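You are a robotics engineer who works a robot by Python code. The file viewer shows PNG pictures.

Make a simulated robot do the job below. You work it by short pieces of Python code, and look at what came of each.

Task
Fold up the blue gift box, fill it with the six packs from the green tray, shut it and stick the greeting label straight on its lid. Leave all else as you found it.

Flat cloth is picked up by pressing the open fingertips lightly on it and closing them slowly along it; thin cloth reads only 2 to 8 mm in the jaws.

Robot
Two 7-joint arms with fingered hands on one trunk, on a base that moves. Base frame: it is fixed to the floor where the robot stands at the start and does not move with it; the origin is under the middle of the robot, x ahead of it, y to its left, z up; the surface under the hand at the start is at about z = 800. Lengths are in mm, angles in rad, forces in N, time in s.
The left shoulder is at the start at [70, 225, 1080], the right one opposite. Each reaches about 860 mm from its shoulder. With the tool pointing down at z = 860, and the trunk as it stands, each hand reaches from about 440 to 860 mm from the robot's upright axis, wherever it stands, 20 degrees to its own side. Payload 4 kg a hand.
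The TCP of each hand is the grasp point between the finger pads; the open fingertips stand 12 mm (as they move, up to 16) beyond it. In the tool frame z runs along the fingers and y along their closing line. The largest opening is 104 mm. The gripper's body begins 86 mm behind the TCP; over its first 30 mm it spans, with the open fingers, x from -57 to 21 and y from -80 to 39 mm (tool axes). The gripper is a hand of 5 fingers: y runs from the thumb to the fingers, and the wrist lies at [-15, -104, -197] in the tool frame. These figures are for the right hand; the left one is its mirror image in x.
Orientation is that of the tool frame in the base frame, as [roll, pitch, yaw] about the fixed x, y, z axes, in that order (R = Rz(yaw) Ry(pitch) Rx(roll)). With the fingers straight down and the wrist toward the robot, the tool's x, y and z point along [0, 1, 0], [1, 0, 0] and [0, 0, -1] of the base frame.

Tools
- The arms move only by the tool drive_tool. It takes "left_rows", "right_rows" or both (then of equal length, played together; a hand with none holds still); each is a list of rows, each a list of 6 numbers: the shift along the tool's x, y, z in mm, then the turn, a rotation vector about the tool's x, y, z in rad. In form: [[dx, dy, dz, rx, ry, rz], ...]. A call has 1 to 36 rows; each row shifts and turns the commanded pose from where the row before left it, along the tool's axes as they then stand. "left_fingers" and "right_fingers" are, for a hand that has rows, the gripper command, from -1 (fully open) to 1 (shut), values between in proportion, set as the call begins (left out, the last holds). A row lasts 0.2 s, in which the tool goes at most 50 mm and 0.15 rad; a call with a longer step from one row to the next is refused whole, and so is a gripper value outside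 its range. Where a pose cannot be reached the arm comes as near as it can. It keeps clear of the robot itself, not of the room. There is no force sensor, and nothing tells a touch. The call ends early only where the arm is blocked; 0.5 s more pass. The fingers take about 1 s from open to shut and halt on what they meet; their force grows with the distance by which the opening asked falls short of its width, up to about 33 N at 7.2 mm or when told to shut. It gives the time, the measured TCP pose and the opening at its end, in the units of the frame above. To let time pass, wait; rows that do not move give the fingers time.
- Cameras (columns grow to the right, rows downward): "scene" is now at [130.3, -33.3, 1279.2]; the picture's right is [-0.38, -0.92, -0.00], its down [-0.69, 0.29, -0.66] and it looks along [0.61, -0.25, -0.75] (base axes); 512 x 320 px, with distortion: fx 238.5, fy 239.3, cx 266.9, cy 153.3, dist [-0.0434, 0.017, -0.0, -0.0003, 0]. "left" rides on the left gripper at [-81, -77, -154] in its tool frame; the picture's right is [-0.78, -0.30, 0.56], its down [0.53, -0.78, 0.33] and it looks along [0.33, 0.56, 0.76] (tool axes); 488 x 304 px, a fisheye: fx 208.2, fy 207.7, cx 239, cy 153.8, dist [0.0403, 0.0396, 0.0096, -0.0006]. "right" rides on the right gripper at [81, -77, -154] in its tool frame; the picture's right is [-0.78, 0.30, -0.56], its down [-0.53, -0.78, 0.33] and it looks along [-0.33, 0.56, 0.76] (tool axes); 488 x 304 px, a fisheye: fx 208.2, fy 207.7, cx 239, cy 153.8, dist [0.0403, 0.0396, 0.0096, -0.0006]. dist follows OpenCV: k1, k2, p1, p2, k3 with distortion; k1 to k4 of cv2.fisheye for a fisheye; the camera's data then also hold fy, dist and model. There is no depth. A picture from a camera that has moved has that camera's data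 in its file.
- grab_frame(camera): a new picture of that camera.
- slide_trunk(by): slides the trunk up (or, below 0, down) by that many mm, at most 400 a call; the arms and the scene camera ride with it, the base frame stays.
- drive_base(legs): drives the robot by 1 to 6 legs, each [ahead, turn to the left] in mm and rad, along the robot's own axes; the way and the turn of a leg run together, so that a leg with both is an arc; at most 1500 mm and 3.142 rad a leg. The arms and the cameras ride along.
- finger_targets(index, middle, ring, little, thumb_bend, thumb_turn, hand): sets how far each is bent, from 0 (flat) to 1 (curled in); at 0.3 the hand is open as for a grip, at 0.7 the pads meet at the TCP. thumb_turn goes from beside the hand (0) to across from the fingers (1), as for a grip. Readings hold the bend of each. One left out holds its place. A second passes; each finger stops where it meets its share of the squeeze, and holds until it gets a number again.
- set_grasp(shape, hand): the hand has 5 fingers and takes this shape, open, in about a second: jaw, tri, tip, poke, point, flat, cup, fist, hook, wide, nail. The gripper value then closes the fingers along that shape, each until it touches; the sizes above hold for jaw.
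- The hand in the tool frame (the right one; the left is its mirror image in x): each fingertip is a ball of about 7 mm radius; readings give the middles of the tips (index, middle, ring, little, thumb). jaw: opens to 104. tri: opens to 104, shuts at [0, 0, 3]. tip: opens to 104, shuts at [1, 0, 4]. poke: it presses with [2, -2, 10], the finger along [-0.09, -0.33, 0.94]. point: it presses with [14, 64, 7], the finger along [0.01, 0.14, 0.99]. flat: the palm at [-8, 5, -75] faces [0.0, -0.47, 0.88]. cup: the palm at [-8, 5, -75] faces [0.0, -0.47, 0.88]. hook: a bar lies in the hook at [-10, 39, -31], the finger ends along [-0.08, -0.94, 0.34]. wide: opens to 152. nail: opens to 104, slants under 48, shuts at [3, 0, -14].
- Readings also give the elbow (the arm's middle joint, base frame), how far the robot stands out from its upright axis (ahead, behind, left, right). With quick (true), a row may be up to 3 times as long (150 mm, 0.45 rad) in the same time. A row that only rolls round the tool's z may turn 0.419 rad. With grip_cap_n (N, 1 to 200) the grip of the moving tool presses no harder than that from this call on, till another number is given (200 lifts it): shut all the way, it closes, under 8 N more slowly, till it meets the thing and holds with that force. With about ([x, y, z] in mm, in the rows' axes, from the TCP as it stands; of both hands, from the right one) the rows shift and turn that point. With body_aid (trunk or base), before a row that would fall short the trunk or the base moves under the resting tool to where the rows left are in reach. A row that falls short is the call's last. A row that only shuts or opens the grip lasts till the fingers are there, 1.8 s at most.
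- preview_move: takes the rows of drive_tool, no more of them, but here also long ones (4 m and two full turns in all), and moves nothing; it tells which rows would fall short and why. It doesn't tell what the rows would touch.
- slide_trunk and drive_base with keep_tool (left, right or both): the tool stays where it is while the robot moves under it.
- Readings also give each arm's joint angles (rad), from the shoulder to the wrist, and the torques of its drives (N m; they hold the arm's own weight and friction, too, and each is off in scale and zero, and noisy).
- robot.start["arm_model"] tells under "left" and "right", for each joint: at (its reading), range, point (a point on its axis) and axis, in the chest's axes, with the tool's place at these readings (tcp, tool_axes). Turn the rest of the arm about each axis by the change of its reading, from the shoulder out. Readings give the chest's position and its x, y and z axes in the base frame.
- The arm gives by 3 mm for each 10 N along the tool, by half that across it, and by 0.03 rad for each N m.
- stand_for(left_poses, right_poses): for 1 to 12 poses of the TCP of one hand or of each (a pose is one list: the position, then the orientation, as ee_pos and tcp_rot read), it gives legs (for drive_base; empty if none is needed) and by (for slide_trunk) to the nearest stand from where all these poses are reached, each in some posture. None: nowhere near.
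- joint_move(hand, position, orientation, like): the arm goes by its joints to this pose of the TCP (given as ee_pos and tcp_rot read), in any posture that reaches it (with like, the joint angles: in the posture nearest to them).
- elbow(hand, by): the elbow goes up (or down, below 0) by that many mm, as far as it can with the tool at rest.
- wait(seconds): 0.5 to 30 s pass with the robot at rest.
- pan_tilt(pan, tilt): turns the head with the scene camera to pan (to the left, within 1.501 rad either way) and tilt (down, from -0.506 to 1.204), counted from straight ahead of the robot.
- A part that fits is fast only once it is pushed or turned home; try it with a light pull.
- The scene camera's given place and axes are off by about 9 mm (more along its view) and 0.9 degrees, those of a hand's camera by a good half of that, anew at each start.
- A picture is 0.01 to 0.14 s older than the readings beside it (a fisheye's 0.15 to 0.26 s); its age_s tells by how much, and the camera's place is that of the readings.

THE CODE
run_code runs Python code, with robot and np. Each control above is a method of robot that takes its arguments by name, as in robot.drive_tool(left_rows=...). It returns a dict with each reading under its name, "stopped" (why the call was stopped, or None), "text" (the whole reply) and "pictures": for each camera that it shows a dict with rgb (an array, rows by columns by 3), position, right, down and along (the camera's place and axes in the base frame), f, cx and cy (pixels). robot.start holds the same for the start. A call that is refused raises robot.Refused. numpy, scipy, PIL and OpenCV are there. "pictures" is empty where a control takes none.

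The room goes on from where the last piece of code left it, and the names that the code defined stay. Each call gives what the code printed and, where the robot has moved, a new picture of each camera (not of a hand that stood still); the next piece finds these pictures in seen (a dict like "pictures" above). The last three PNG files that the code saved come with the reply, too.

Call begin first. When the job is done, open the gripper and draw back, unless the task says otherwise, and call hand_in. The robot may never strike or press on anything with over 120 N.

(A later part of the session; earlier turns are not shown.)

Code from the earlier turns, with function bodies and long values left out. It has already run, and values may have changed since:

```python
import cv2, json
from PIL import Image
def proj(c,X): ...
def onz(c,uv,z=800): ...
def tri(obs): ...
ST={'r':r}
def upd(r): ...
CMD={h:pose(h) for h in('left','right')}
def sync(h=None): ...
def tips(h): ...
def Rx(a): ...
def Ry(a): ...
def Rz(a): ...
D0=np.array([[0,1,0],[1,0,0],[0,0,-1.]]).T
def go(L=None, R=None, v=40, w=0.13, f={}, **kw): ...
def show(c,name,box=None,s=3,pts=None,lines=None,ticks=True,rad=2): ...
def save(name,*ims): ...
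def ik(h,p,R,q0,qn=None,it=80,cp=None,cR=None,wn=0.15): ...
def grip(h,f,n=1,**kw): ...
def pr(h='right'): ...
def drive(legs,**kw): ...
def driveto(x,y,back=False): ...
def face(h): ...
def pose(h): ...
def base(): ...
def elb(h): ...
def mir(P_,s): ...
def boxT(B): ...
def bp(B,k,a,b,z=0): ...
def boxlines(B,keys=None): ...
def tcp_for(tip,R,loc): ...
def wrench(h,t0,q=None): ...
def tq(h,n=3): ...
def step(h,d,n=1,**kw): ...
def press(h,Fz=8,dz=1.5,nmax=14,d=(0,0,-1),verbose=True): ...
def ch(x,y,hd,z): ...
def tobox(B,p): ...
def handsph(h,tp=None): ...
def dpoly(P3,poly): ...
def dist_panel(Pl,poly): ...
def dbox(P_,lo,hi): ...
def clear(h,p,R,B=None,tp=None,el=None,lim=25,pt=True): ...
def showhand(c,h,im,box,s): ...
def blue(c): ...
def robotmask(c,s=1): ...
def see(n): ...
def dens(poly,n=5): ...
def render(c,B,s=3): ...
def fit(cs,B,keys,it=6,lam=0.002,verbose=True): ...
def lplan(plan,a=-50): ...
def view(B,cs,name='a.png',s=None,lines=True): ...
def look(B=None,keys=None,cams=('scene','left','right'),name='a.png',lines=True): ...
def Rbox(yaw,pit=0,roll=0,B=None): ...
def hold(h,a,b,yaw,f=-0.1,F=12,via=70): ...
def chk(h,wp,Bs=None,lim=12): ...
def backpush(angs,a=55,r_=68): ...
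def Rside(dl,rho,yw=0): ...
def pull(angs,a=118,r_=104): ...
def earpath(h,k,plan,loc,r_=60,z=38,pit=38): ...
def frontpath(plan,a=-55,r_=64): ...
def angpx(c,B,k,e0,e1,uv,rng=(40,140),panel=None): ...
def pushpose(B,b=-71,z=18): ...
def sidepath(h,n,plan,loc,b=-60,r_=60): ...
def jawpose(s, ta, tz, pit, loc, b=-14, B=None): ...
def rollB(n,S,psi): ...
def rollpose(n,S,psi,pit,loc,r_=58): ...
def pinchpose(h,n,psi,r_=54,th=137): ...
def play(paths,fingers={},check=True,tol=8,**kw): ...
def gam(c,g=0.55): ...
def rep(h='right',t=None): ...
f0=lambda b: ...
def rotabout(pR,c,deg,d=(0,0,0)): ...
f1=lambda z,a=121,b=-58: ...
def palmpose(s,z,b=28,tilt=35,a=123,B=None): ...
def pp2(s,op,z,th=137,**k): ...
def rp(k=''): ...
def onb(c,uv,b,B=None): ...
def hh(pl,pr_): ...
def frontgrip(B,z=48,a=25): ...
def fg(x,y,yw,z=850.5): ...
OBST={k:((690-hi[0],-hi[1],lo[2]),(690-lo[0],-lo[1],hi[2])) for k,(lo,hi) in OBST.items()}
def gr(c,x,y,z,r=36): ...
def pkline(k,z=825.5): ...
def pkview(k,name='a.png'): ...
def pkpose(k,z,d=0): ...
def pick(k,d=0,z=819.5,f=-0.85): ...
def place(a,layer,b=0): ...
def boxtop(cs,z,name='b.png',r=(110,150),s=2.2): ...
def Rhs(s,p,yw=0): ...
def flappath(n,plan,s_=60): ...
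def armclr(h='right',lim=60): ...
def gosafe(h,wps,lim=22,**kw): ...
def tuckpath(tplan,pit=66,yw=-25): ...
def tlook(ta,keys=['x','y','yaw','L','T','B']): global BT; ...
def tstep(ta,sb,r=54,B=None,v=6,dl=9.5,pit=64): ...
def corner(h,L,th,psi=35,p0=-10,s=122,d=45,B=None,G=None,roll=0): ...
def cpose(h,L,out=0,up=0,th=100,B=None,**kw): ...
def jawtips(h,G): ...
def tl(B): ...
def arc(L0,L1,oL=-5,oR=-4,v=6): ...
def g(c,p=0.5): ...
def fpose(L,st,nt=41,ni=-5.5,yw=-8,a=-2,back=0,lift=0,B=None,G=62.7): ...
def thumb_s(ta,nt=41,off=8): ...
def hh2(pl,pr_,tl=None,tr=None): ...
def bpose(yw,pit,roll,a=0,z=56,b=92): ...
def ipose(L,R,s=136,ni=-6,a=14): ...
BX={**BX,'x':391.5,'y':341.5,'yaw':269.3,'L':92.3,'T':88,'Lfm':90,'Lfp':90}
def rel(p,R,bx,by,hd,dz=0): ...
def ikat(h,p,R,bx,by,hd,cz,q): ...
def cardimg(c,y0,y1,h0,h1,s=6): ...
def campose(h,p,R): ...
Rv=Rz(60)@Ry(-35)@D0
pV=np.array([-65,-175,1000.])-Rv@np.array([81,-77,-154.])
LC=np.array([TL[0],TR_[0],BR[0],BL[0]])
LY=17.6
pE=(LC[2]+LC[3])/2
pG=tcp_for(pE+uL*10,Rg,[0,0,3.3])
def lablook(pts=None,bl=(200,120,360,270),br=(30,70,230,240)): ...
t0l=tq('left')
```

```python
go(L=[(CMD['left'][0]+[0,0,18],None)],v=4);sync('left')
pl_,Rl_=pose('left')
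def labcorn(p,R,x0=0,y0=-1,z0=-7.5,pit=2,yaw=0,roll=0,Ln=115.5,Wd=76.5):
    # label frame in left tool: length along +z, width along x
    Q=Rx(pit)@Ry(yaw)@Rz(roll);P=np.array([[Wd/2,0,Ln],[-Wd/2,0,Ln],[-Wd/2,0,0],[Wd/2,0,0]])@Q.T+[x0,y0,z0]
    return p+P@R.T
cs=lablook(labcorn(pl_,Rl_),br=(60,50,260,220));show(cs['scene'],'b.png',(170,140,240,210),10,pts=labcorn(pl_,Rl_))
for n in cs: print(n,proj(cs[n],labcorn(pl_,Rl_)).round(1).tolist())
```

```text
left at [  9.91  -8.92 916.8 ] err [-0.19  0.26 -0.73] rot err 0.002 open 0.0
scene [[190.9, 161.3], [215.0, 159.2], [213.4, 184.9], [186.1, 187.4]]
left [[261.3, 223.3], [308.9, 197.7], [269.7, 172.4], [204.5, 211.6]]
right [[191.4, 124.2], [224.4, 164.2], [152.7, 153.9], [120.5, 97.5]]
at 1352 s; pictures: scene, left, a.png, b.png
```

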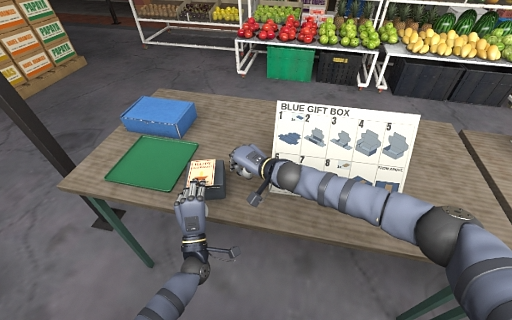

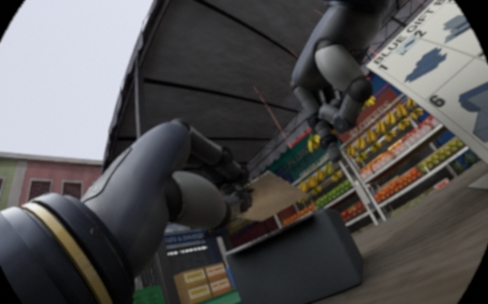

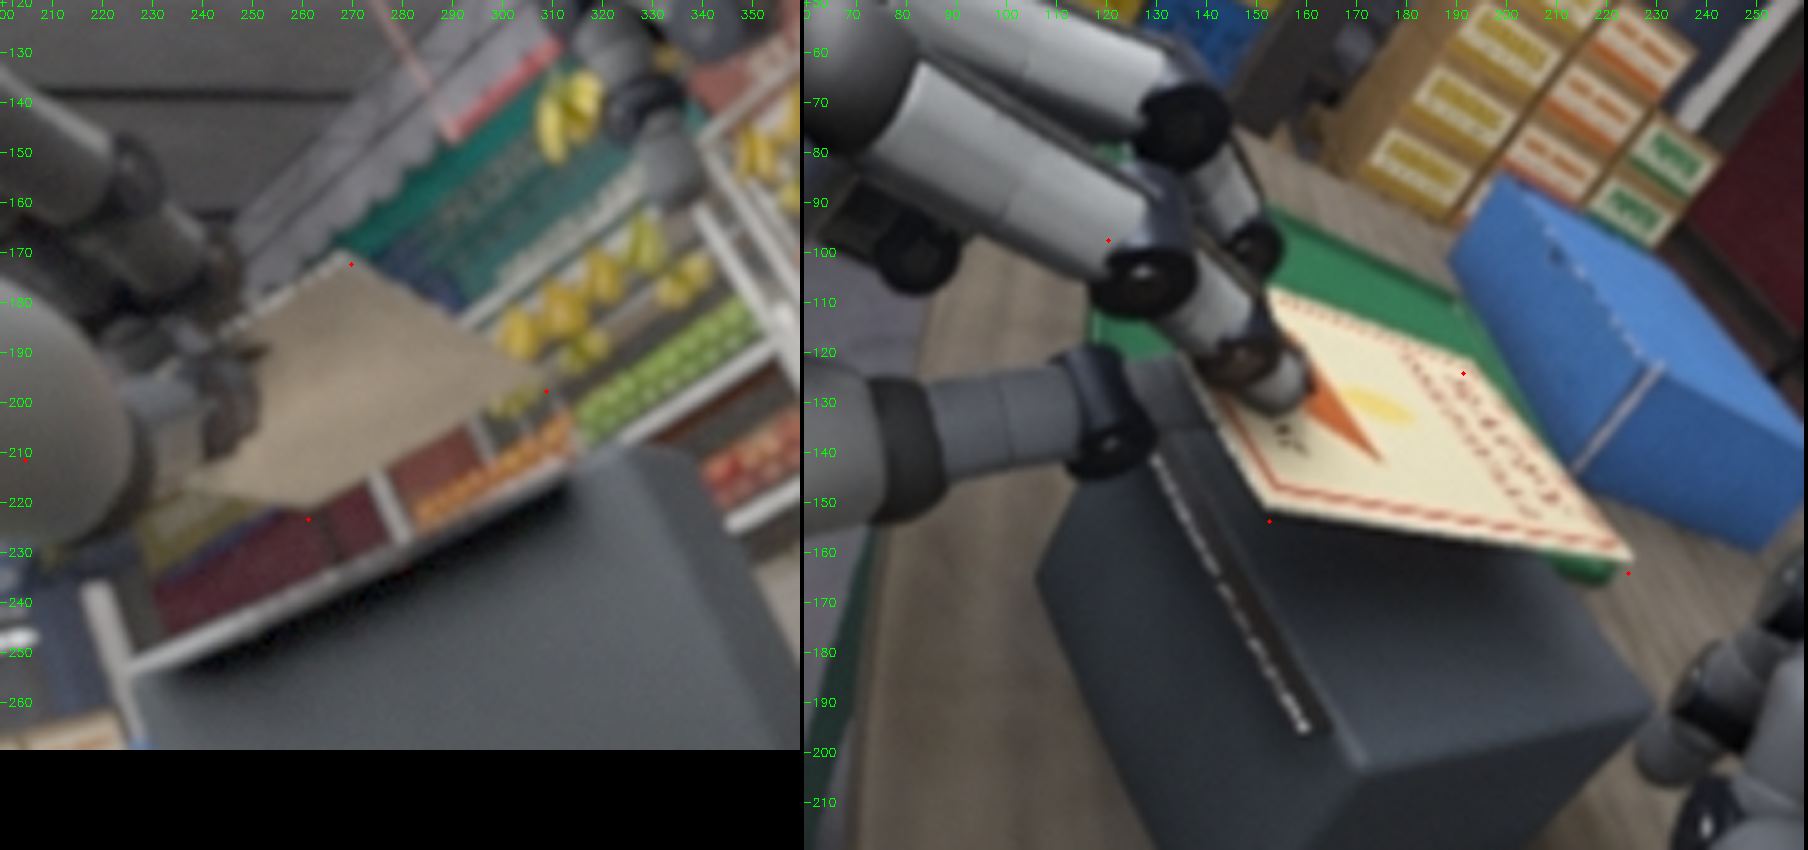

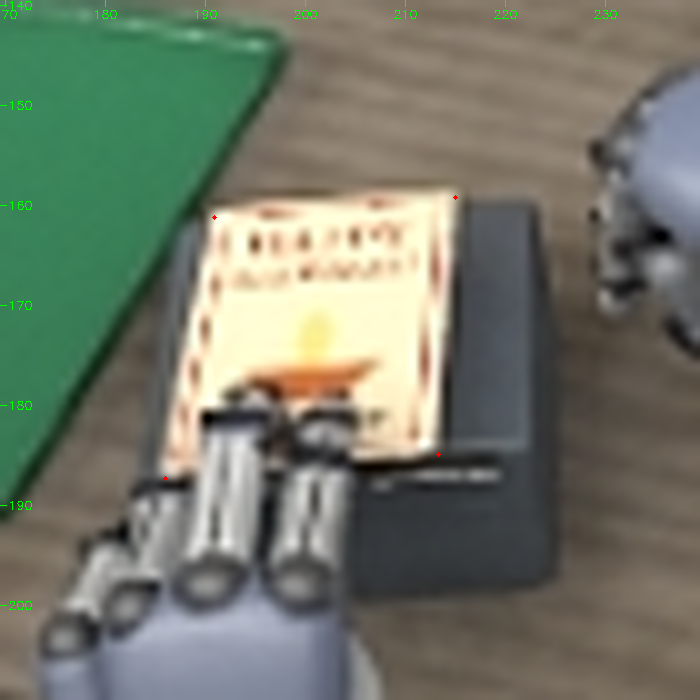

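```python
from scipy.optimize import least_squares
def fitlab(obs,x0,pl,Rl):
    def f(x):
        P=labcorn(pl,Rl,*x);return np.concatenate([(proj(c_,P[[i]])[0]-uv) for c_,i,uv in obs])
    r=least_squares(f,x0);print(r.x.round(2),np.abs(r.fun).max().round(2),r.fun.std().round(2));return r.x
obs=[(cs['right'],0,(193,121)),(cs['right'],1,(225.5,161.8)),(cs['right'],2,(152,151)),(cs['left'],0,(260.5,221.5)),(cs['left'],1,(308.5,195)),(cs['left'],2,(268.5,169.5)),(cs['scene'],0,(190.6,160.5)),(cs['scene'],1,(215.2,158.4)),(cs['scene'],2,(213.3,184.6)),(cs['scene'],3,(185.7,187))]
LH=fitlab(obs,[0,-1,-7.5,2,0,0],pl_,Rl_)
print(labcorn(pl_,Rl_,*LH))
CL0=cs['left']
# placing poses from the old stand
def ikb(h,p,R,q,bx=-194,by=254,hd=0,cz=1253): return ikat(h,p,R,bx,by,hd,cz,q)
for pit,z in((80,935),(75,910),(70,912),(65,900),(60,897)):
    R=Rbox(0,pit);p=np.array([341,322,z]);q,e,el,m=ikb('left',p,R,[0.1,0.2,-0.3,1.5,-0.3,0.6,0.6])
    print(pit,round(e),q.round(2),el.round(),clear('left',p,R,BX,el=el,lim=40,pt=False),labcorn(p,R,*LH)[:,2].round())
```

```text
[ 0.07  1.57 -8.97  1.4  -0.21  0.46] 0.95 0.47
[[ 99.76  59.4  908.58]
 [122.61 -13.61 907.99]
 [ 12.88 -48.04 918.69]
 [ -9.97  24.97 919.27]]
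80 0 [-0.21 -0.28 -0.13  1.56 -0.13  0.66 -0.2 ] [-170.  386.  939.] ['table-wrist 16', 'tray-wrist -23', 'F-thumb 20', 'L-thumb 25', 'T-thumb 26'] [916. 915. 938. 938.]
75 0 [-0.22 -0.29 -0.12  1.55 -0.14  0.6  -0.19] [-173.  382.  941.] ['table-wrist 10', 'tray-wrist -29', 'F-thumb -1', 'L-thumb 4', 'T-thumb 5'] [881. 881. 914. 914.]
70 0 [-0.25 -0.33 -0.11  1.64 -0.2   0.45 -0.15] [-182.  371.  946.] ['table-wrist 31', 'tray-wrist -8', 'F-thumb 5', 'L-thumb 8', 'T-thumb 10'] [875. 874. 916. 917.]
65 0 [-0.26 -0.35 -0.09  1.67 -0.26  0.35 -0.11] [-185.  363.  950.] ['table-wrist 38', 'tray-wrist -1', 'F-thumb -2', 'L-thumb -1', 'T-thumb 0'] [854. 854. 905. 905.]
60 0 [-0.28 -0.39 -0.08  1.73 -0.37  0.22 -0.03] [-188.  353.  954.] ['tray-wrist 15', 'F-thumb -1', 'L-thumb -1', 'T-thumb 0'] [843. 842. 903. 903.]
at 1352 s; pictures: none, as the robot has not moved
```

```python
b,a=base()
wl_=[(pl_+[-15,0,50],Rl_),(b+[520,235,1000],Rz(3)@Ry(-84)@D0)]
wr_=[(pV+[-40,-120,70],Rv),(np.array([0,-380,1000.]),Rz(25)@Ry(-33)@D0),(b+[510,-240,1010],Rz(5)@Ry(-35)@D0)]
chk('left',wl_,lim=50);chk('right',wr_,lim=50)
go(R=wr_,v=25);go(L=wl_,v=12);print(ST['r']['left_joint angles'],ST['r']['right_joint angles'],ST['r']['stands out'],elb('left'),elb('right'))
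pl2,Rl2=pose('left');c=see('left');show(g(c,.6),'a.png',(200,120,360,270),5,pts=labcorn(pl2,Rl2,*LH))
```

```text
0 [-0.2   0.26 -0.25  1.7   0.81  0.89 -0.76] 0 []
1 [-0.22  0.39 -0.3   1.86  0.86  0.7  -0.68] 0 []
0 [ 1.19  0.55 -1.58  1.7   0.49 -0.22  0.77] 0 []
1 [ 0.84  0.95 -1.28  2.24 -0.05 -0.87  1.26] 0 []
2 [ 0.71  1.29 -1.22  2.37 -0.24 -0.99  1.57] 0 []
right at [ -20.26 -526.13 1008.3 ] err [-4.58  0.81 -1.7 ] rot err 0.007 open 0.0
left at [  -4.68  -52.11 1002.2 ] err [ 1.   -0.16  2.2 ] rot err 0.012 open 0.0
[-0.22, 0.38, -0.286, 1.873, 0.864, 0.682, -0.674] [0.504, 1.264, -1.011, 2.374, -0.244, -0.972, 1.508] [535.0, 270.0, 413.0, 606.0] [-504.68   52.48  945.8 ] [-378.29 -819.26 1156.1 ]
at 1359 s; pictures: scene, right, left, a.png
```

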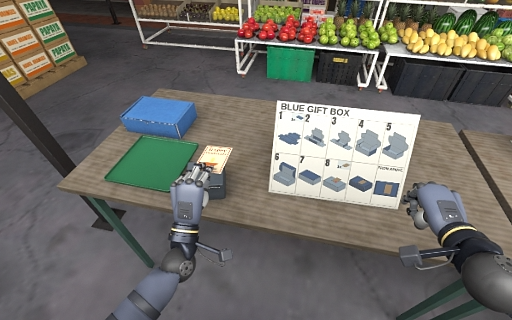

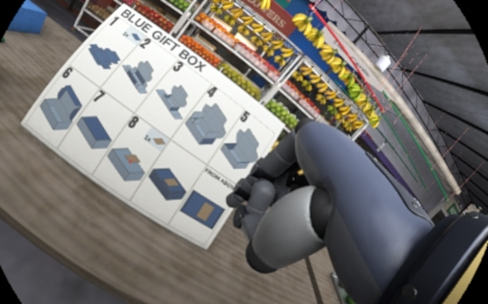

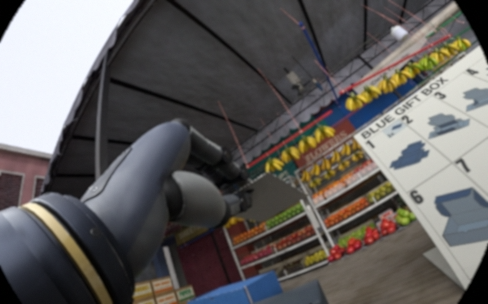

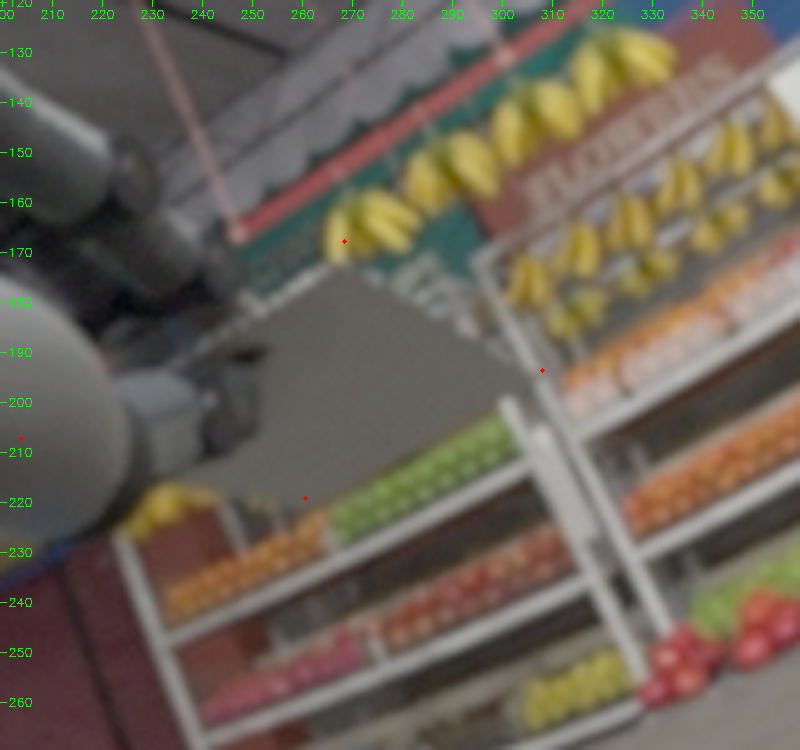

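```python
ok=driveto(-470,195)
if ok: ok=face(0)
print(base(),armclr('right',100),armclr('left',100))
upd(robot.pan_tilt(pan=0.1,tilt=0.75));c=see('scene')
```

```text
(array([-523.45, -289.7 ,    0.  ]), 80.75454058244293) []
(array([-440.98,  193.67,    0.  ]), 80.12428700779901) []
(array([-438.43,  190.91,    0.  ]), 0.25397036656221417) []
(array([-438.43,  190.91,    0.  ]), 0.25397036656221417) (array([-305., -343., 1156.]), []) (array([-416.,  535.,  944.]), [])
at 1371 s; pictures: scene, right, left
```

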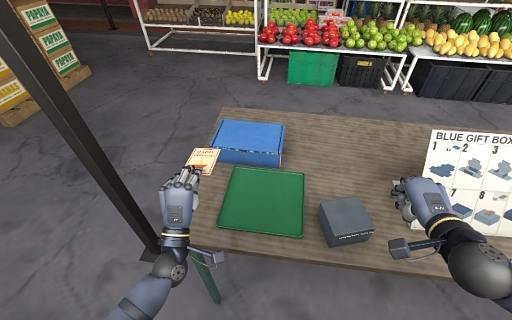

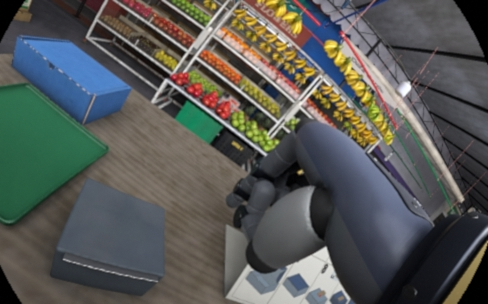

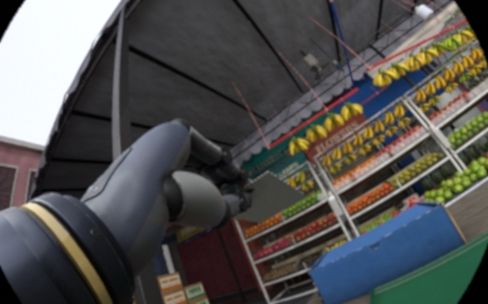

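```python
b,a=base()
go(R=[(b+[540,-130,1020],Rz(22)@Ry(-25)@Rx(8)@D0)],v=25)
for d in(80,160,243):
    for h in('left','right'):
        p,R=pose(h);print(d,h,clear(h,p+[d,0,0],R,BX,el=elb(h)+[d,0,0],lim=70,pt=False))
print(labcorn(*pose('left'),*LH)[:,2],hh(pose('left'),pose('right')),elb('right'))
```

```text
right at [ 102.36   61.65 1021.  ] err [0.8  0.74 1.  ] rot err 0.004 open 0.0
80 left []
80 right []
160 left ['table-wrist 70', 'tray-wrist 42']
160 right []
243 left ['table-wrist 70', 'tray-wrist 41']
243 right []
[ 988.92  988.73 1004.47 1004.66] (283, 'cam', 'cam') [-216.04 -301.93 1139.5 ]
at 1372 s; pictures: scene, right
```

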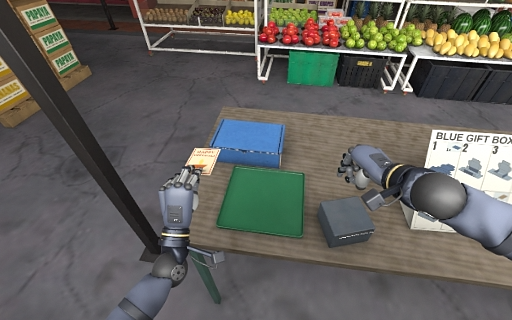

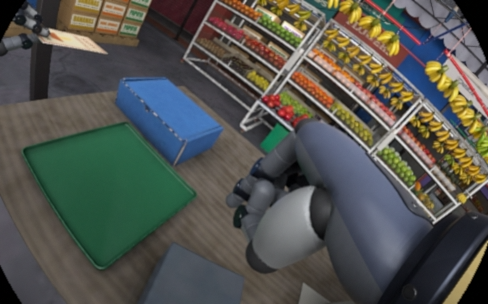

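```python
drive([(238,0)]);upd(robot.pan_tilt(pan=0.15,tilt=0.8))
print(armclr('right',100))
wr_=[(np.array([450,190,1010.]),Rbox(35,5,15))];chk('right',wr_,lim=50);print(hh(pose('left'),wr_[0]))
go(R=wr_,v=22);sync()
cs={n:see(n) for n in('scene','left','right')}
Bb=boxT(BX)['base'];rect=np.array([[-127,82,78],[127,82,78],[127,-82,78],[-127,-82,78]])@Bb[0].T+Bb[1]
uv=proj(cs['scene'],rect);uv2=proj(cs['right'],rect)
show(cs['scene'],'a.png',(*(uv.min(0)-15),*(uv.max(0)+20)),10,pts=rect);show(cs['right'],'b.png',(*(uv2.min(0)-15),*(uv2.max(0)+15)),5,pts=rect)
```

```text
(array([-200.16,  189.08,    0.  ]), 0.0820830280229643) []
(array([  25., -302., 1137.]), ['card5-forearm 86'])
0 [ 1.14  0.36 -1.06  1.31  1.18 -1.01  0.25] 0 ['card5-forearm 47']
(236, 'idx', 'idx')
right at [ 452.08  186.91 1008.2 ] err [ 2.08 -3.09 -1.8 ] rot err 0.007 open 0.0
at 1378 s; pictures: scene, right, left, a.png, b.png
```

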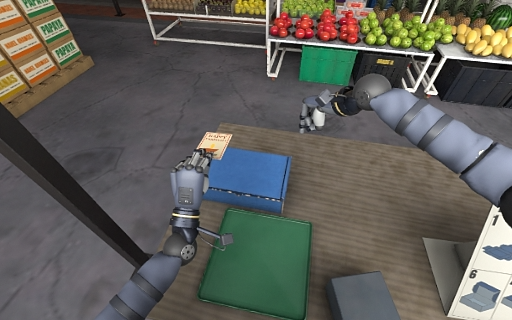

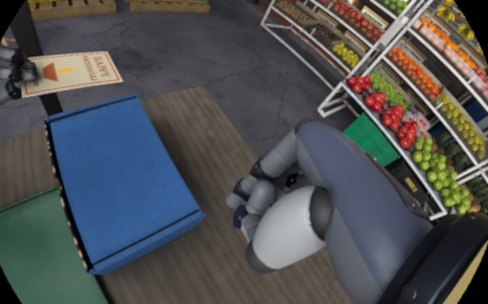

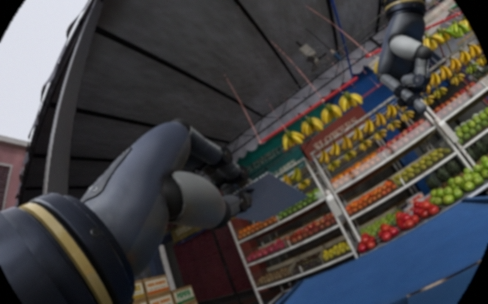

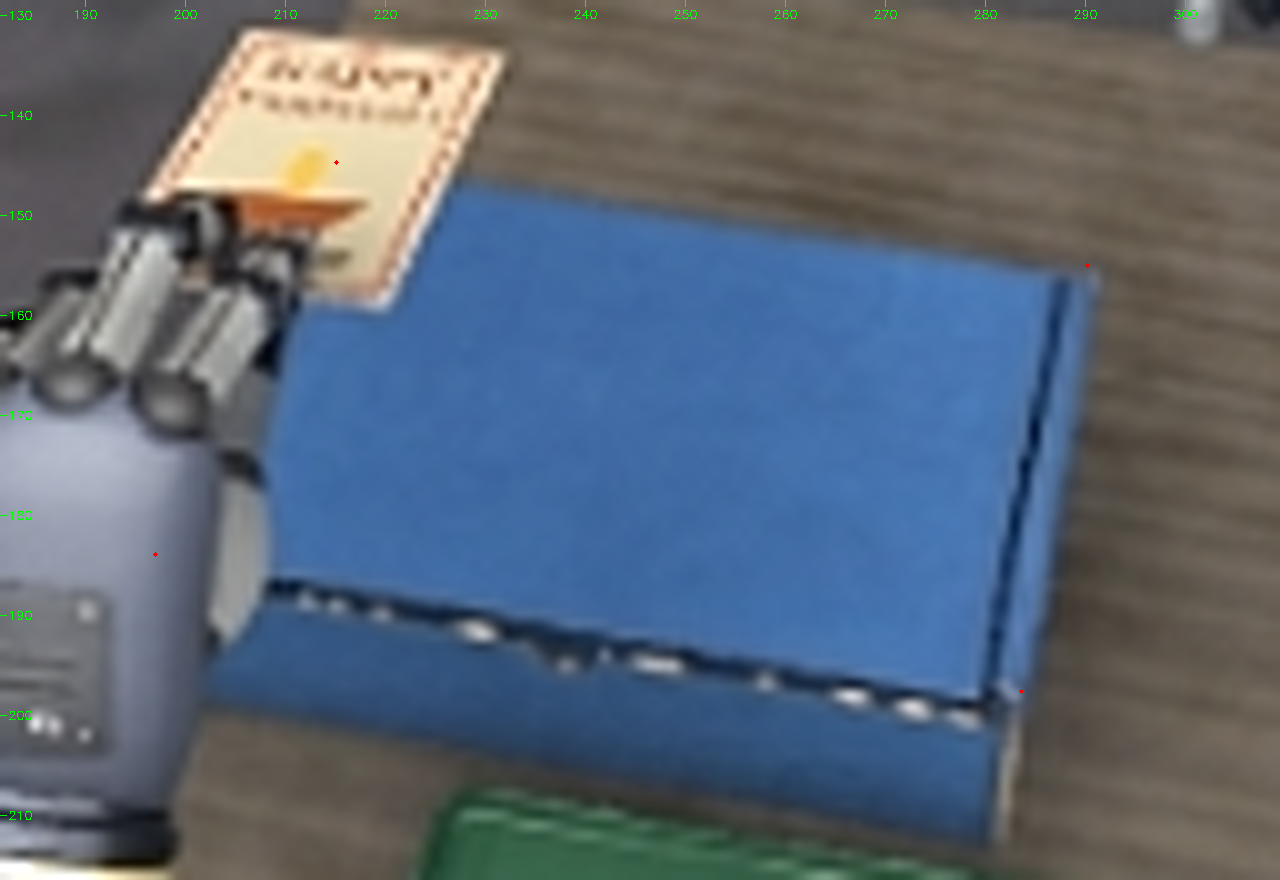

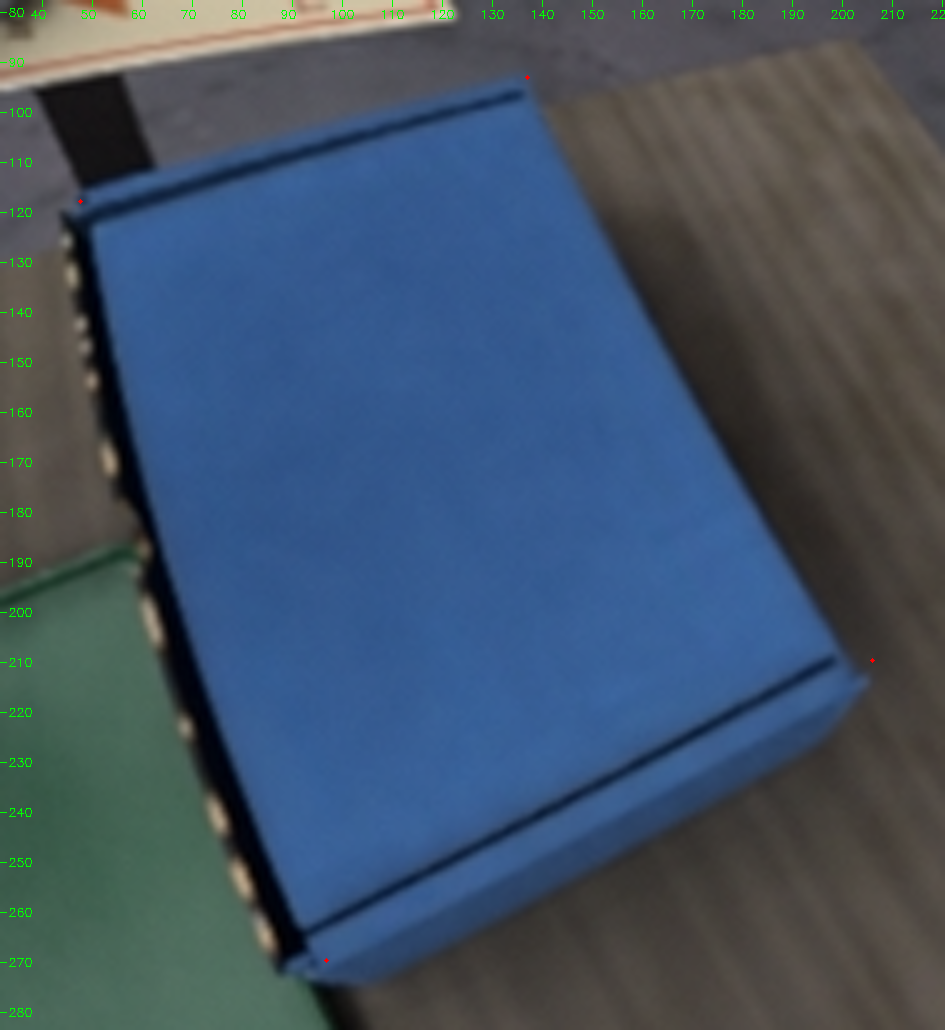

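```python
print(armclr('right',100))
cr=cs['right'];sc=cs['scene']
print('BR',tri([(cr,(199,208.5)),(sc,(286.8,156.3))]),'FR',tri([(cr,(92.5,263.5)),(sc,(280,197.8))]))
for zf,zb in((877.5,880),(879,882)):
    P=np.vstack([onz(cr,(136.5,97.5),zb),onz(cr,(199,208.5),zb),onz(cr,(92.5,263.5),zf),onz(cr,(50,123),zf)]);print(P.round(1),P.mean(0).round(1))
    an=lambda d:np.degrees(np.arctan2(d[1],d[0]))
    print('edges',an(P[0]-P[1])-90,an(P[3]-P[2])-90,an(P[0]-P[3]),an(P[1]-P[2]),np.linalg.norm(P[0]-P[1]),np.linalg.norm(P[2]-P[3]),np.linalg.norm(P[0]-P[3]),np.linalg.norm(P[1]-P[2]))
    Q=np.vstack([onz(sc,(227,146.3),zb),onz(sc,(286.8,156.3),zb),onz(sc,(280,197.8),zf),onz(sc,(208,186),zf)]);print(Q.round(1),an(Q[0]-Q[1])-90,an(Q[3]-Q[2])-90,an(Q[1]-Q[2]))
```

```text
(array([ 166., -147., 1165.]), ['card4-forearm 93', 'card5-forearm 63'])
BR (array([465.16, 222.25, 880.4 ]), [1.9, 1.9]) FR (array([306.4 , 225.15, 880.98]), [0.5, 0.5])
[[470.7 458.  880. ]
 [464.7 220.5 880. ]
 [305.6 225.3 877.5]
 [312.4 460.9 877.5]] [388.4 341.2 878.8]
edges -1.4445802733127522 -1.648416008954399 -1.0424760801763875 -1.7254994021046017 237.58580408345674 235.6957979480136 158.34601406843632 159.18243512349153
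[[476.9 427.  880. ]
 [466.4 224.  880. ]
 [308.8 225.8 877.5]
 [312.5 437.4 877.5]] -2.9550992953255815 -1.0067887430107447 -0.6303833618415231
[[470.  456.  882. ]
 [464.  220.2 882. ]
 [305.9 225.  879. ]
 [312.7 459.4 879. ]] [388.1 340.1 880.5]
edges -1.4445802733127806 -1.648416008954399 -1.2318696115477066 -1.7593636368143553 235.91472280113598 234.46329329974992 157.34440380913256 158.17968141133656
[[475.  426.2 882. ]
 [464.5 224.  882. ]
 [307.8 225.7 879. ]
 [311.5 436.8 879. ]] -2.95509929532561 -1.0067887430107447 -0.6379459262017596
at 1378 s; pictures: none, as the robot has not moved
```

```python
LID=dict(c=np.array([388.4,341.0]),yaw=-1.4,zb=881,zf=878.5)
BX={**BX,'x':388.6,'y':341,'yaw':268.6,'B':90,'L':91,'z':802}
def lidp(a,b_,dz=0):
    q_=Rz(LID['yaw'])@[b_,-a,0];return np.array([LID['c'][0]+q_[0],LID['c'][1]+q_[1],(LID['zb']+LID['zf'])/2+(LID['zb']-LID['zf'])*b_/158+dz])
def lpose(dl,dz=0,slack=0,da=0,db=0,dyaw=0):
    # far edge of the label on its place, label sloping dl degrees; hand pitched a further 'slack' about the pinch
    RLb=Rz(LID['yaw']+dyaw)@Ry(-(90-dl))@D0;Q=Rx(LH[3])@Ry(LH[4])@Rz(LH[5]);R=RLb@Q.T
    far=lidp(20+da,57.3+db,dz);p=far-RLb@[0,0,115.5]-R@LH[:3]
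    pin=np.array([0,-1,3.3]);R2=R@Rx(slack)
    return p+R@pin-R2@pin,R2
qL=ST['r']['left_joint angles']
for dl,dz,sl in((20,40,0),(20,10,0),(20,0,0),(16,0,9),(13,0,15),(12,0,18)):
    p,R=lpose(dl,dz,sl);qL,e,el,m=ik('left',p,R,qL,qn=qL,it=60);print(dl,dz,sl,p.round(1),np.degrees(np.arccos(-R[2,2])).round(1),round(e),qL.round(2),clear('left',p,R,BX,el=el,lim=30,pt=False))
def rpose(a,b_,dz,yw=30,pit=5,roll=25):
    R=Rz(LID['yaw'])@Ry(-pit)@Rx(roll)@Rz(yw)@D0;return tcp_for(lidp(a,b_,dz+6),R,[1.8,0.5,3.9]),R
for yw,pit,roll in((30,5,25),(45,0,20),(20,0,30),(30,-5,20),(10,-5,25),(40,5,30)):
    p,R=rpose(20,47,3,yw,pit,roll);q=ST['r']['right_joint angles'];q,e,el,m=ik('right',p,R,q,qn=q,it=60)
    print(yw,pit,roll,round(e),q.round(2),el.round(),clear('right',p,R,BX,el=el,lim=30,pt=False),hh(lpose(20),(p,R)),hh(lpose(13,0,15),(p,R)))
```

```text
20 40 0 [344.7 322.  955.8] 71.4 0 [-0.16  0.12 -0.34  1.81  0.91  0.43 -0.91] ['tray-wrist 30']
20 10 0 [344.7 322.  925.8] 71.4 0 [-0.14  0.17 -0.4   1.71  0.89  0.54 -0.84] ['tray-wrist -0', 'F-thumb 19', 'L-thumb 21', 'T-thumb 22']
20 0 0 [344.7 322.  915.8] 71.4 0 [-0.13  0.19 -0.42  1.67  0.89  0.58 -0.82] ['table-wrist 29', 'tray-wrist -10', 'F-thumb 9', 'L-thumb 11', 'T-thumb 12']
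16 0 9 [342.8 322.1 909.1] 66.4 0 [-0.16  0.14 -0.36  1.73  0.97  0.45 -0.93] ['tray-wrist 3', 'F-thumb 6', 'L-thumb 8', 'T-thumb 10']
13 0 15 [341.7 322.1 904. ] 63.4 0 [-0.19  0.1  -0.32  1.76  1.03  0.38 -1.01] ['tray-wrist 9', 'F-thumb 3', 'L-thumb 4', 'T-thumb 6']
12 0 18 [341.4 322.1 902.3] 61.4 0 [-0.2   0.07 -0.29  1.78  1.08  0.32 -1.09] ['tray-wrist 15', 'F-thumb 3', 'L-thumb 4', 'T-thumb 6']
30 5 25 0 [ 0.92  0.13 -1.19  1.16  0.68 -0.56  0.63] [ 136.  -60. 1059.] ['B-idx 29', 'L-idx 0'] (45, 'idx', 'cam') (47, 'idx', 'cam')
45 0 20 0 [ 1.07  0.11 -1.34  1.02  1.22 -0.53  0.11] [ 160.  -53. 1098.] ['B-idx 29', 'L-idx 0'] (57, 'idx', 'thumb') (59, 'idx', 'cam')
20 0 30 0 [ 0.91  0.12 -1.15  1.15  0.67 -0.63  0.84] [ 134.  -56. 1056.] ['B-idx 29', 'L-idx 0'] (52, 'idx', 'thumb') (59, 'idx', 'thumb')
30 -5 20 0 [ 1.08  0.09 -1.33  1.03  0.98 -0.67  0.59] [ 163.  -44. 1101.] ['B-idx 29', 'L-idx 0'] (58, 'idx', 'thumb') (66, 'idx', 'thumb')
10 -5 25 0 [ 1.03  0.07 -1.26  1.1   0.7  -0.83  1.09] [ 155.  -38. 1087.] ['B-idx 29', 'L-idx 0'] (55, 'idx', 'thumb') (64, 'idx', 'thumb')
40 5 30 0 [ 0.97  0.17 -1.29  1.1   1.15 -0.34  0.18] [ 143.  -73. 1071.] ['B-idx 29', 'L-idx 0'] (52, 'idx', 'cam') (53, 'idx', 'cam')
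at 1378 s; pictures: none, as the robot has not moved
```

```python
OBST['tray']=((42,128,800),(282,388,815))
go(L=[lpose(21,45)],v=14);sync('left');print(ST['r']['left_joint angles'],elb('left'))
go(L=[lpose(21,12)],v=6);print(ST['r']['left_joint angles'])
def lidrect(): return np.array([lidp(a,b_) for a,b_ in((-118,79.3),(118,79.3),(118,-79.3),(-118,-79.3),(-118,79.3))])
def tgtrect(): return np.array([lidp(a,b_) for a,b_ in((-18.2,57.3),(58.2,57.3),(58.2,-58.2),(-18.2,-58.2),(-18.2,57.3))])
def plook(model=True):
    cs={n:see(n) for n in('scene','left','right')};ST['cl']=cs;P=labcorn(*pose('left'),*LH) if model else None
    o=[]
    for n,s_ in(('right',4.2),('scene',8)):
        uv=proj(cs[n],lidrect());o.append(show(cs[n],None,(*(uv.min(0)-[12,22]),*(uv.max(0)+12)),s_,pts=P,lines=[lidrect(),tgtrect()]))
    save('a.png',*o);return cs
cs=plook();print(labcorn(*pose('left'),*LH).round(1),tgtrect().round(1))
```

```text
left at [344.79 323.67 959.9 ] err [-0.53  1.68 -2.66] rot err 0.004 open 0.0
[-0.183, 0.084, -0.302, 1.841, 0.906, 0.374, -0.934] [-171.09  439.09  926.4 ]
left at [345.73 321.35 929.2 ] err [ 0.41 -0.65 -0.36] rot err 0.005 open 0.0
[-0.155, 0.136, -0.363, 1.733, 0.869, 0.489, -0.84]
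[[446.5 356.9 891.8]
 [444.5 280.5 892.1]
 [336.8 283.4 933.9]
 [338.8 359.9 933.6]] [[446.1 357.8 880.7]
 [444.3 281.4 880.7]
 [328.8 284.2 878.8]
 [330.7 360.6 878.8]
 [446.1 357.8 880.7]]
at 1382 s; pictures: scene, left, a.png
```

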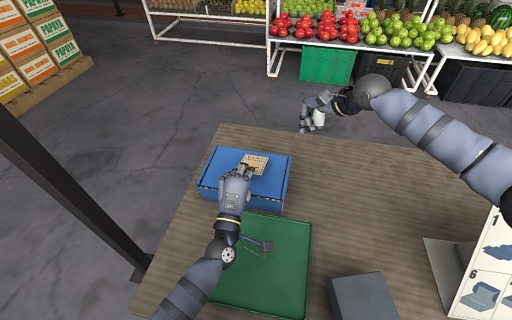

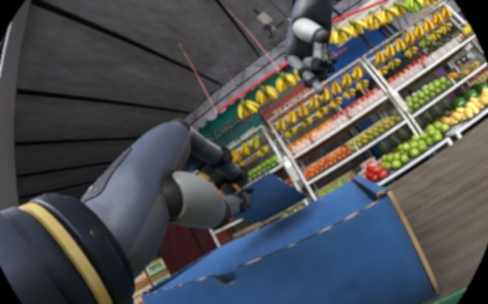

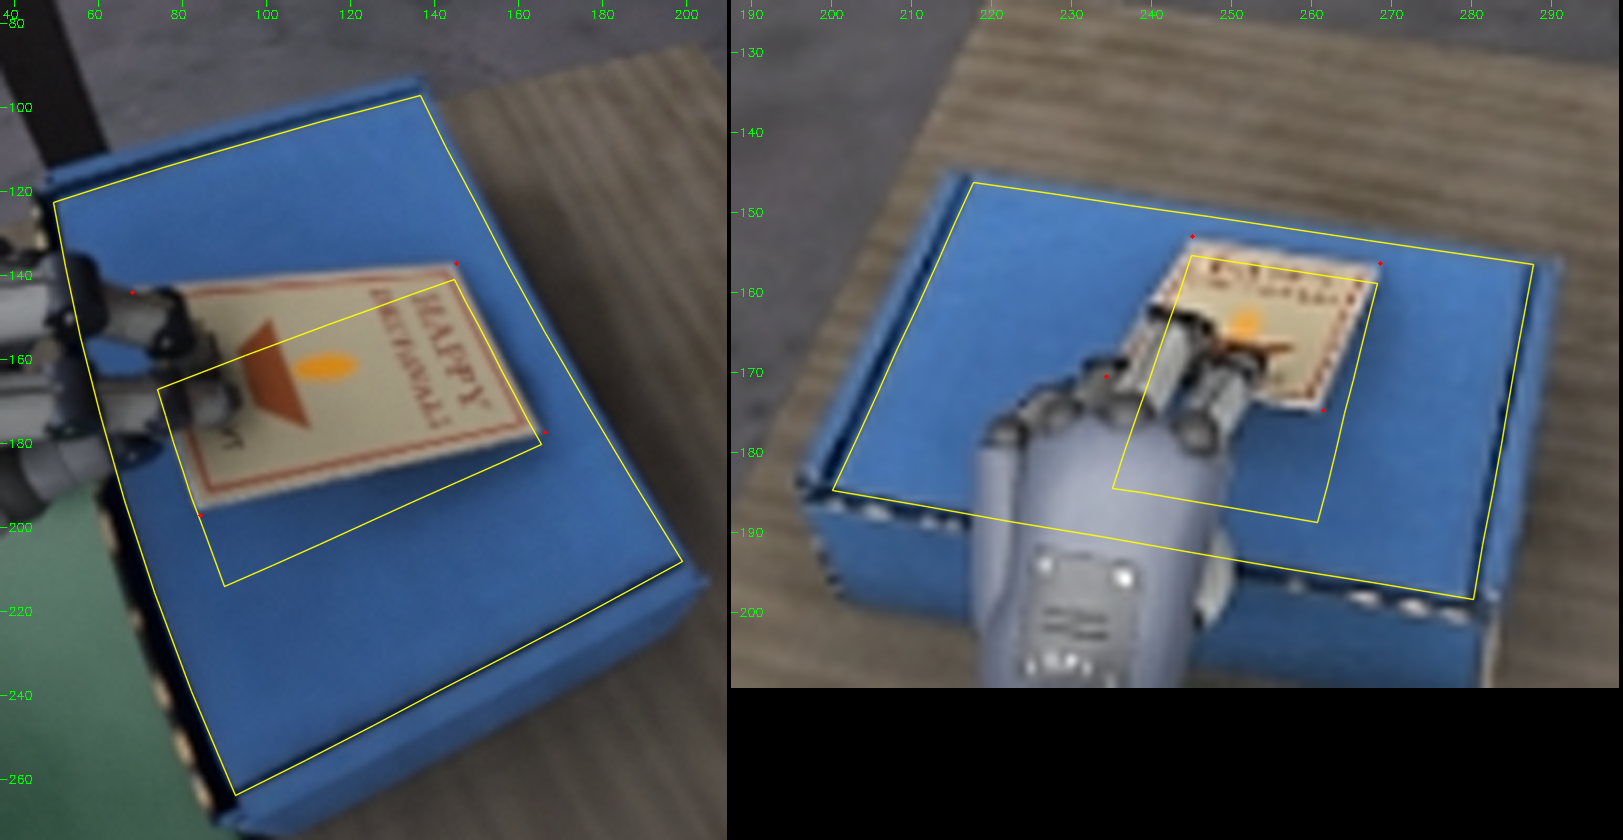

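```python
RP=dict(yw=32,pit=-3,roll=20)
pr1=rpose(50,60,50,**RP);print(hh(pose('left'),pr1))
go(R=[pr1],v=18);sync('right');print(armclr('right',80))
go(L=[lpose(21,3)],v=3)
cs=plook();print(labcorn(*pose('left'),*LH).round(1))
show(g(cs['left'],.6),'b.png',(220,140,400,290),6,pts=labcorn(*pose('left'),*LH))
```

```text
(85, 'idx', 'idx')
right at [446.28 288.78 938.8 ] err [-1.49  2.26 -0.92] rot err 0.006 open 0.0
(array([ 169.,  -78., 1120.]), ['card5-forearm 75'])
left at [344.67 321.75 920.6 ] err [-0.66 -0.25  0.04] rot err 0.002 open 0.0
[[445.4 357.6 883.6]
 [443.6 281.1 883.8]
 [335.8 283.8 925.2]
 [337.6 360.2 925. ]]
at 1385 s; pictures: scene, right, left, a.png, b.png
```

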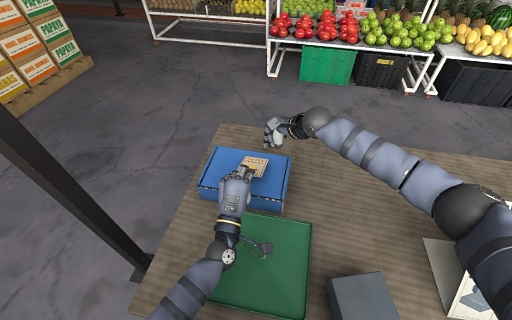

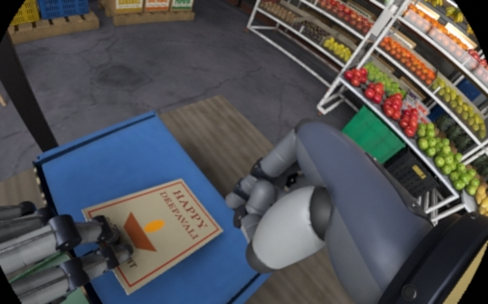

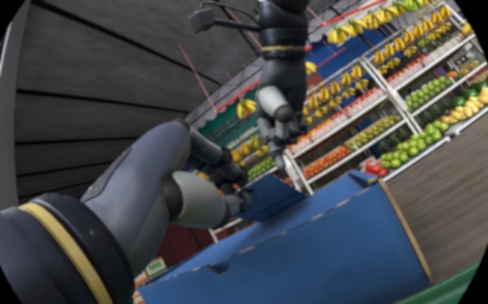

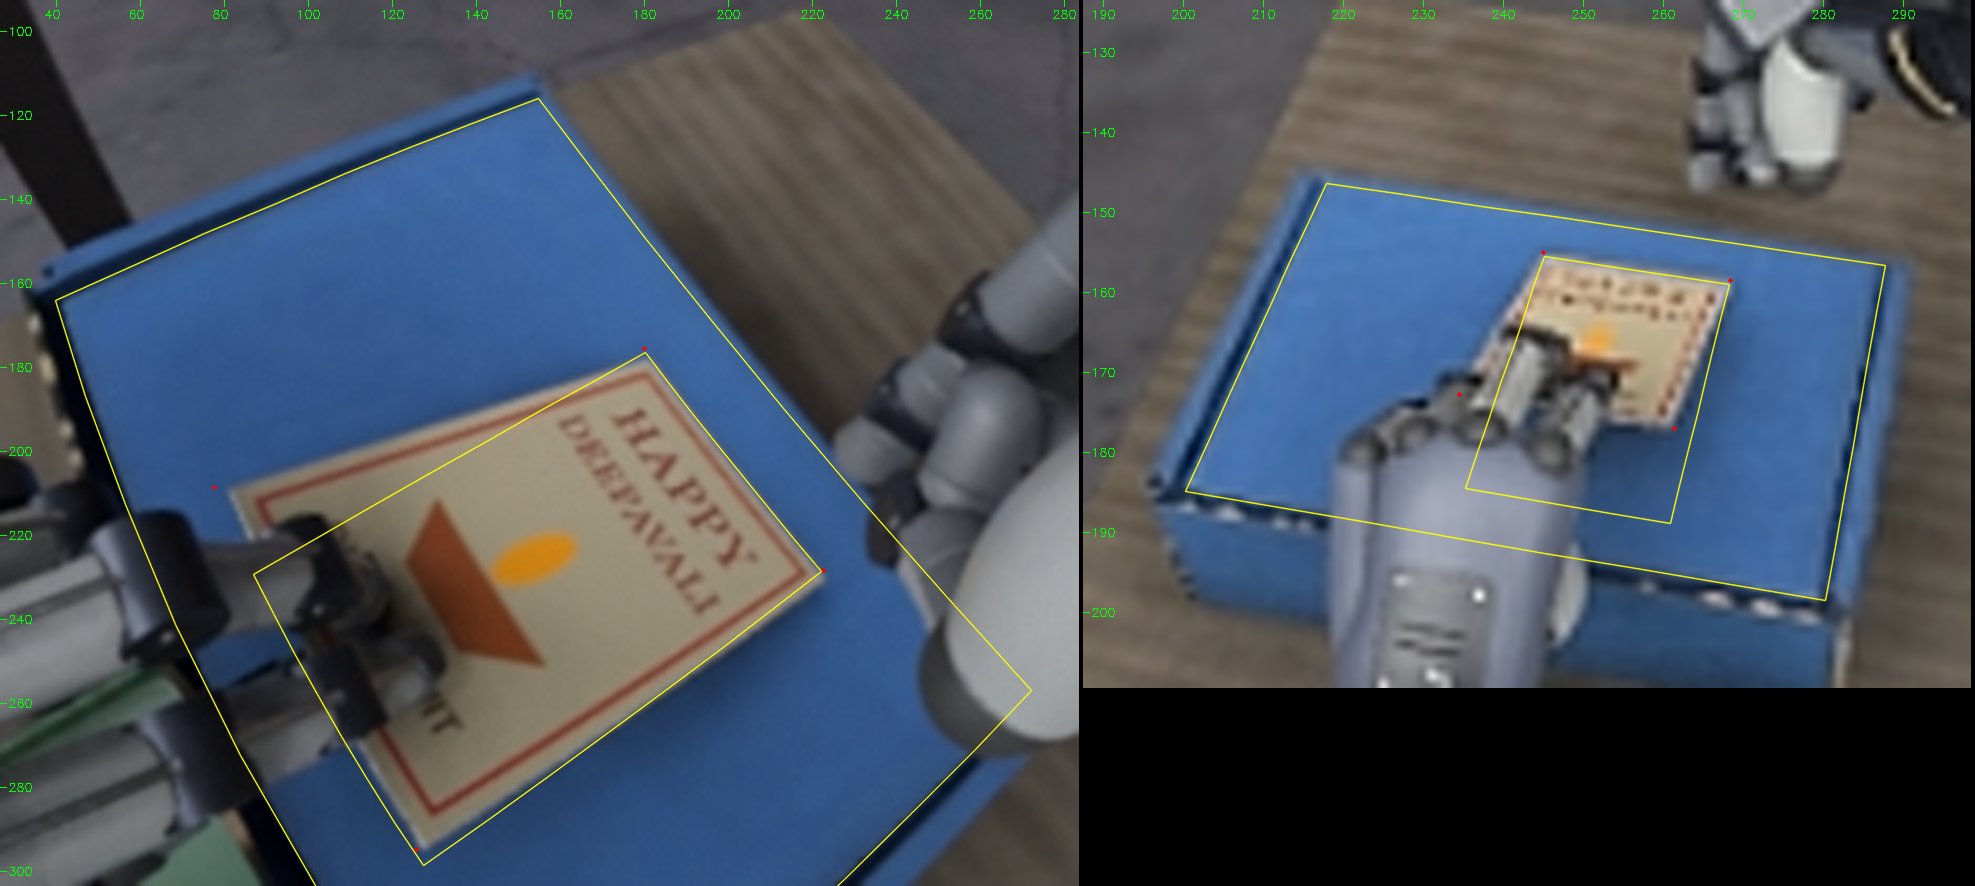

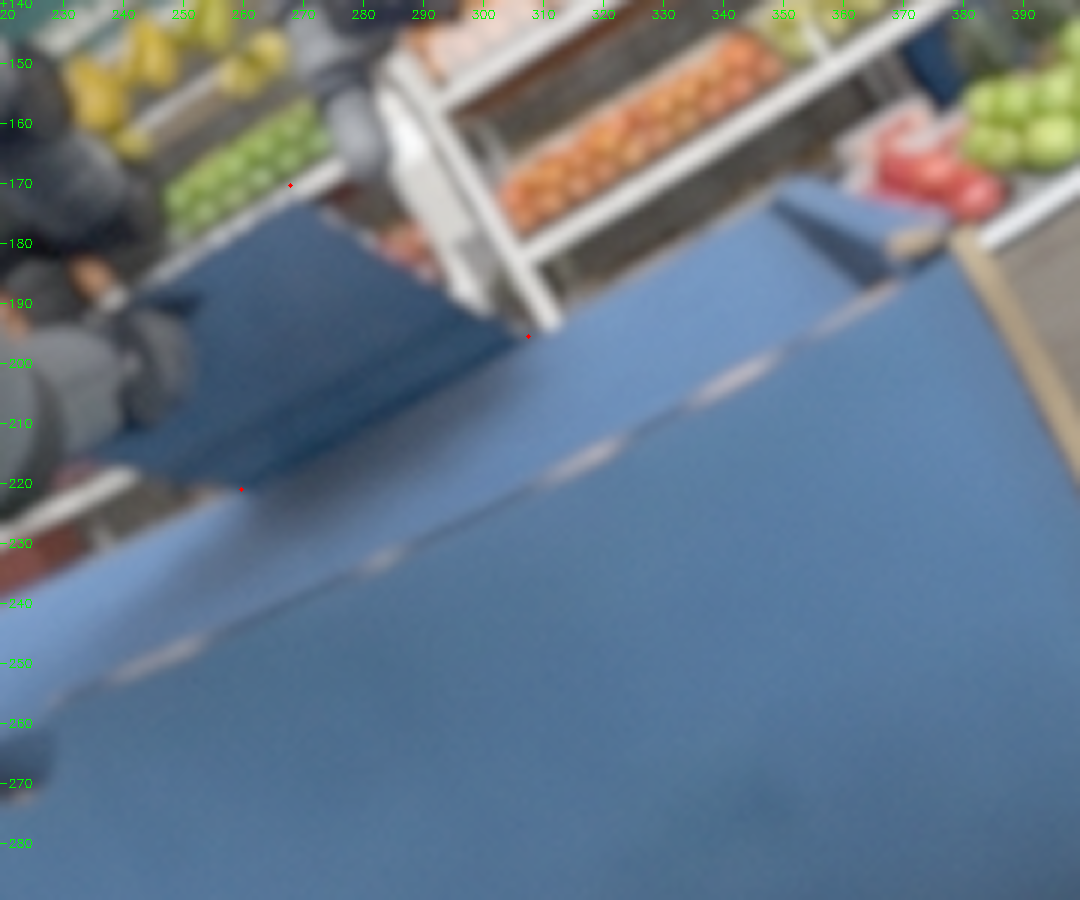

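```python
def rect(c,z=None,s=4,ar=(-135,135),br=(-95,95)):
    A,Bq=np.meshgrid(np.arange(ar[0],ar[1],1/s),np.arange(br[1],br[0],-1/s));Q=Rz(LID['yaw'])
    P=np.stack([LID['c'][0]+Q[0,0]*Bq-Q[0,1]*A,LID['c'][1]+Q[1,0]*Bq-Q[1,1]*A,(LID['zb']+LID['zf'])/2+(LID['zb']-LID['zf'])*Bq/158+(z or 0)],-1)
    uv=proj(c,P.reshape(-1,3)).reshape(*A.shape,2).astype(np.float32)
    return cv2.remap(c['rgb'],uv[...,0],uv[...,1],cv2.INTER_CUBIC),A[0],Bq[:,0]
def edge_b(c,a0,a1,b0,b1,z=0,key='rb'):
    im,A,Bq=rect(c,z,4,(a0,a1),(b0,b1));f=im[...,0].astype(float)-im[...,2];f=cv2.GaussianBlur(f,(0,0),3)
    d=np.abs(np.gradient(f,axis=0));w=np.clip(d-0.5*d.max(0),0,None);bb=(w*Bq[:,None]).sum(0)/w.sum(0)
    k=np.polyfit(A,bb,1);return round(np.degrees(np.arctan(k[0])),2),round(np.polyval(k,(a0+a1)/2),1),round((bb-np.polyval(k,A)).std(),2)
cr=ST['cl']['right'];sc=ST['cl']['scene']
print('right: hinge',edge_b(cr,-105,20,70,92),'label far',edge_b(cr,-12,52,54.5,66,2))
print('scene: hinge',edge_b(sc,-105,105,68,96),'label far',edge_b(sc,-12,52,52,70,2))
im,A,Bq=rect(cr);Image.fromarray(im).save('a.png')
```

```text
right: hinge (np.float64(-0.16), np.float64(82.8), np.float64(0.07)) label far (np.float64(-0.1), np.float64(56.6), np.float64(0.02))
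scene: hinge (np.float64(-0.46), np.float64(82.9), np.float64(0.21)) label far (np.float64(0.42), np.float64(57.1), np.float64(0.18))
at 1385 s; pictures: a.png
```

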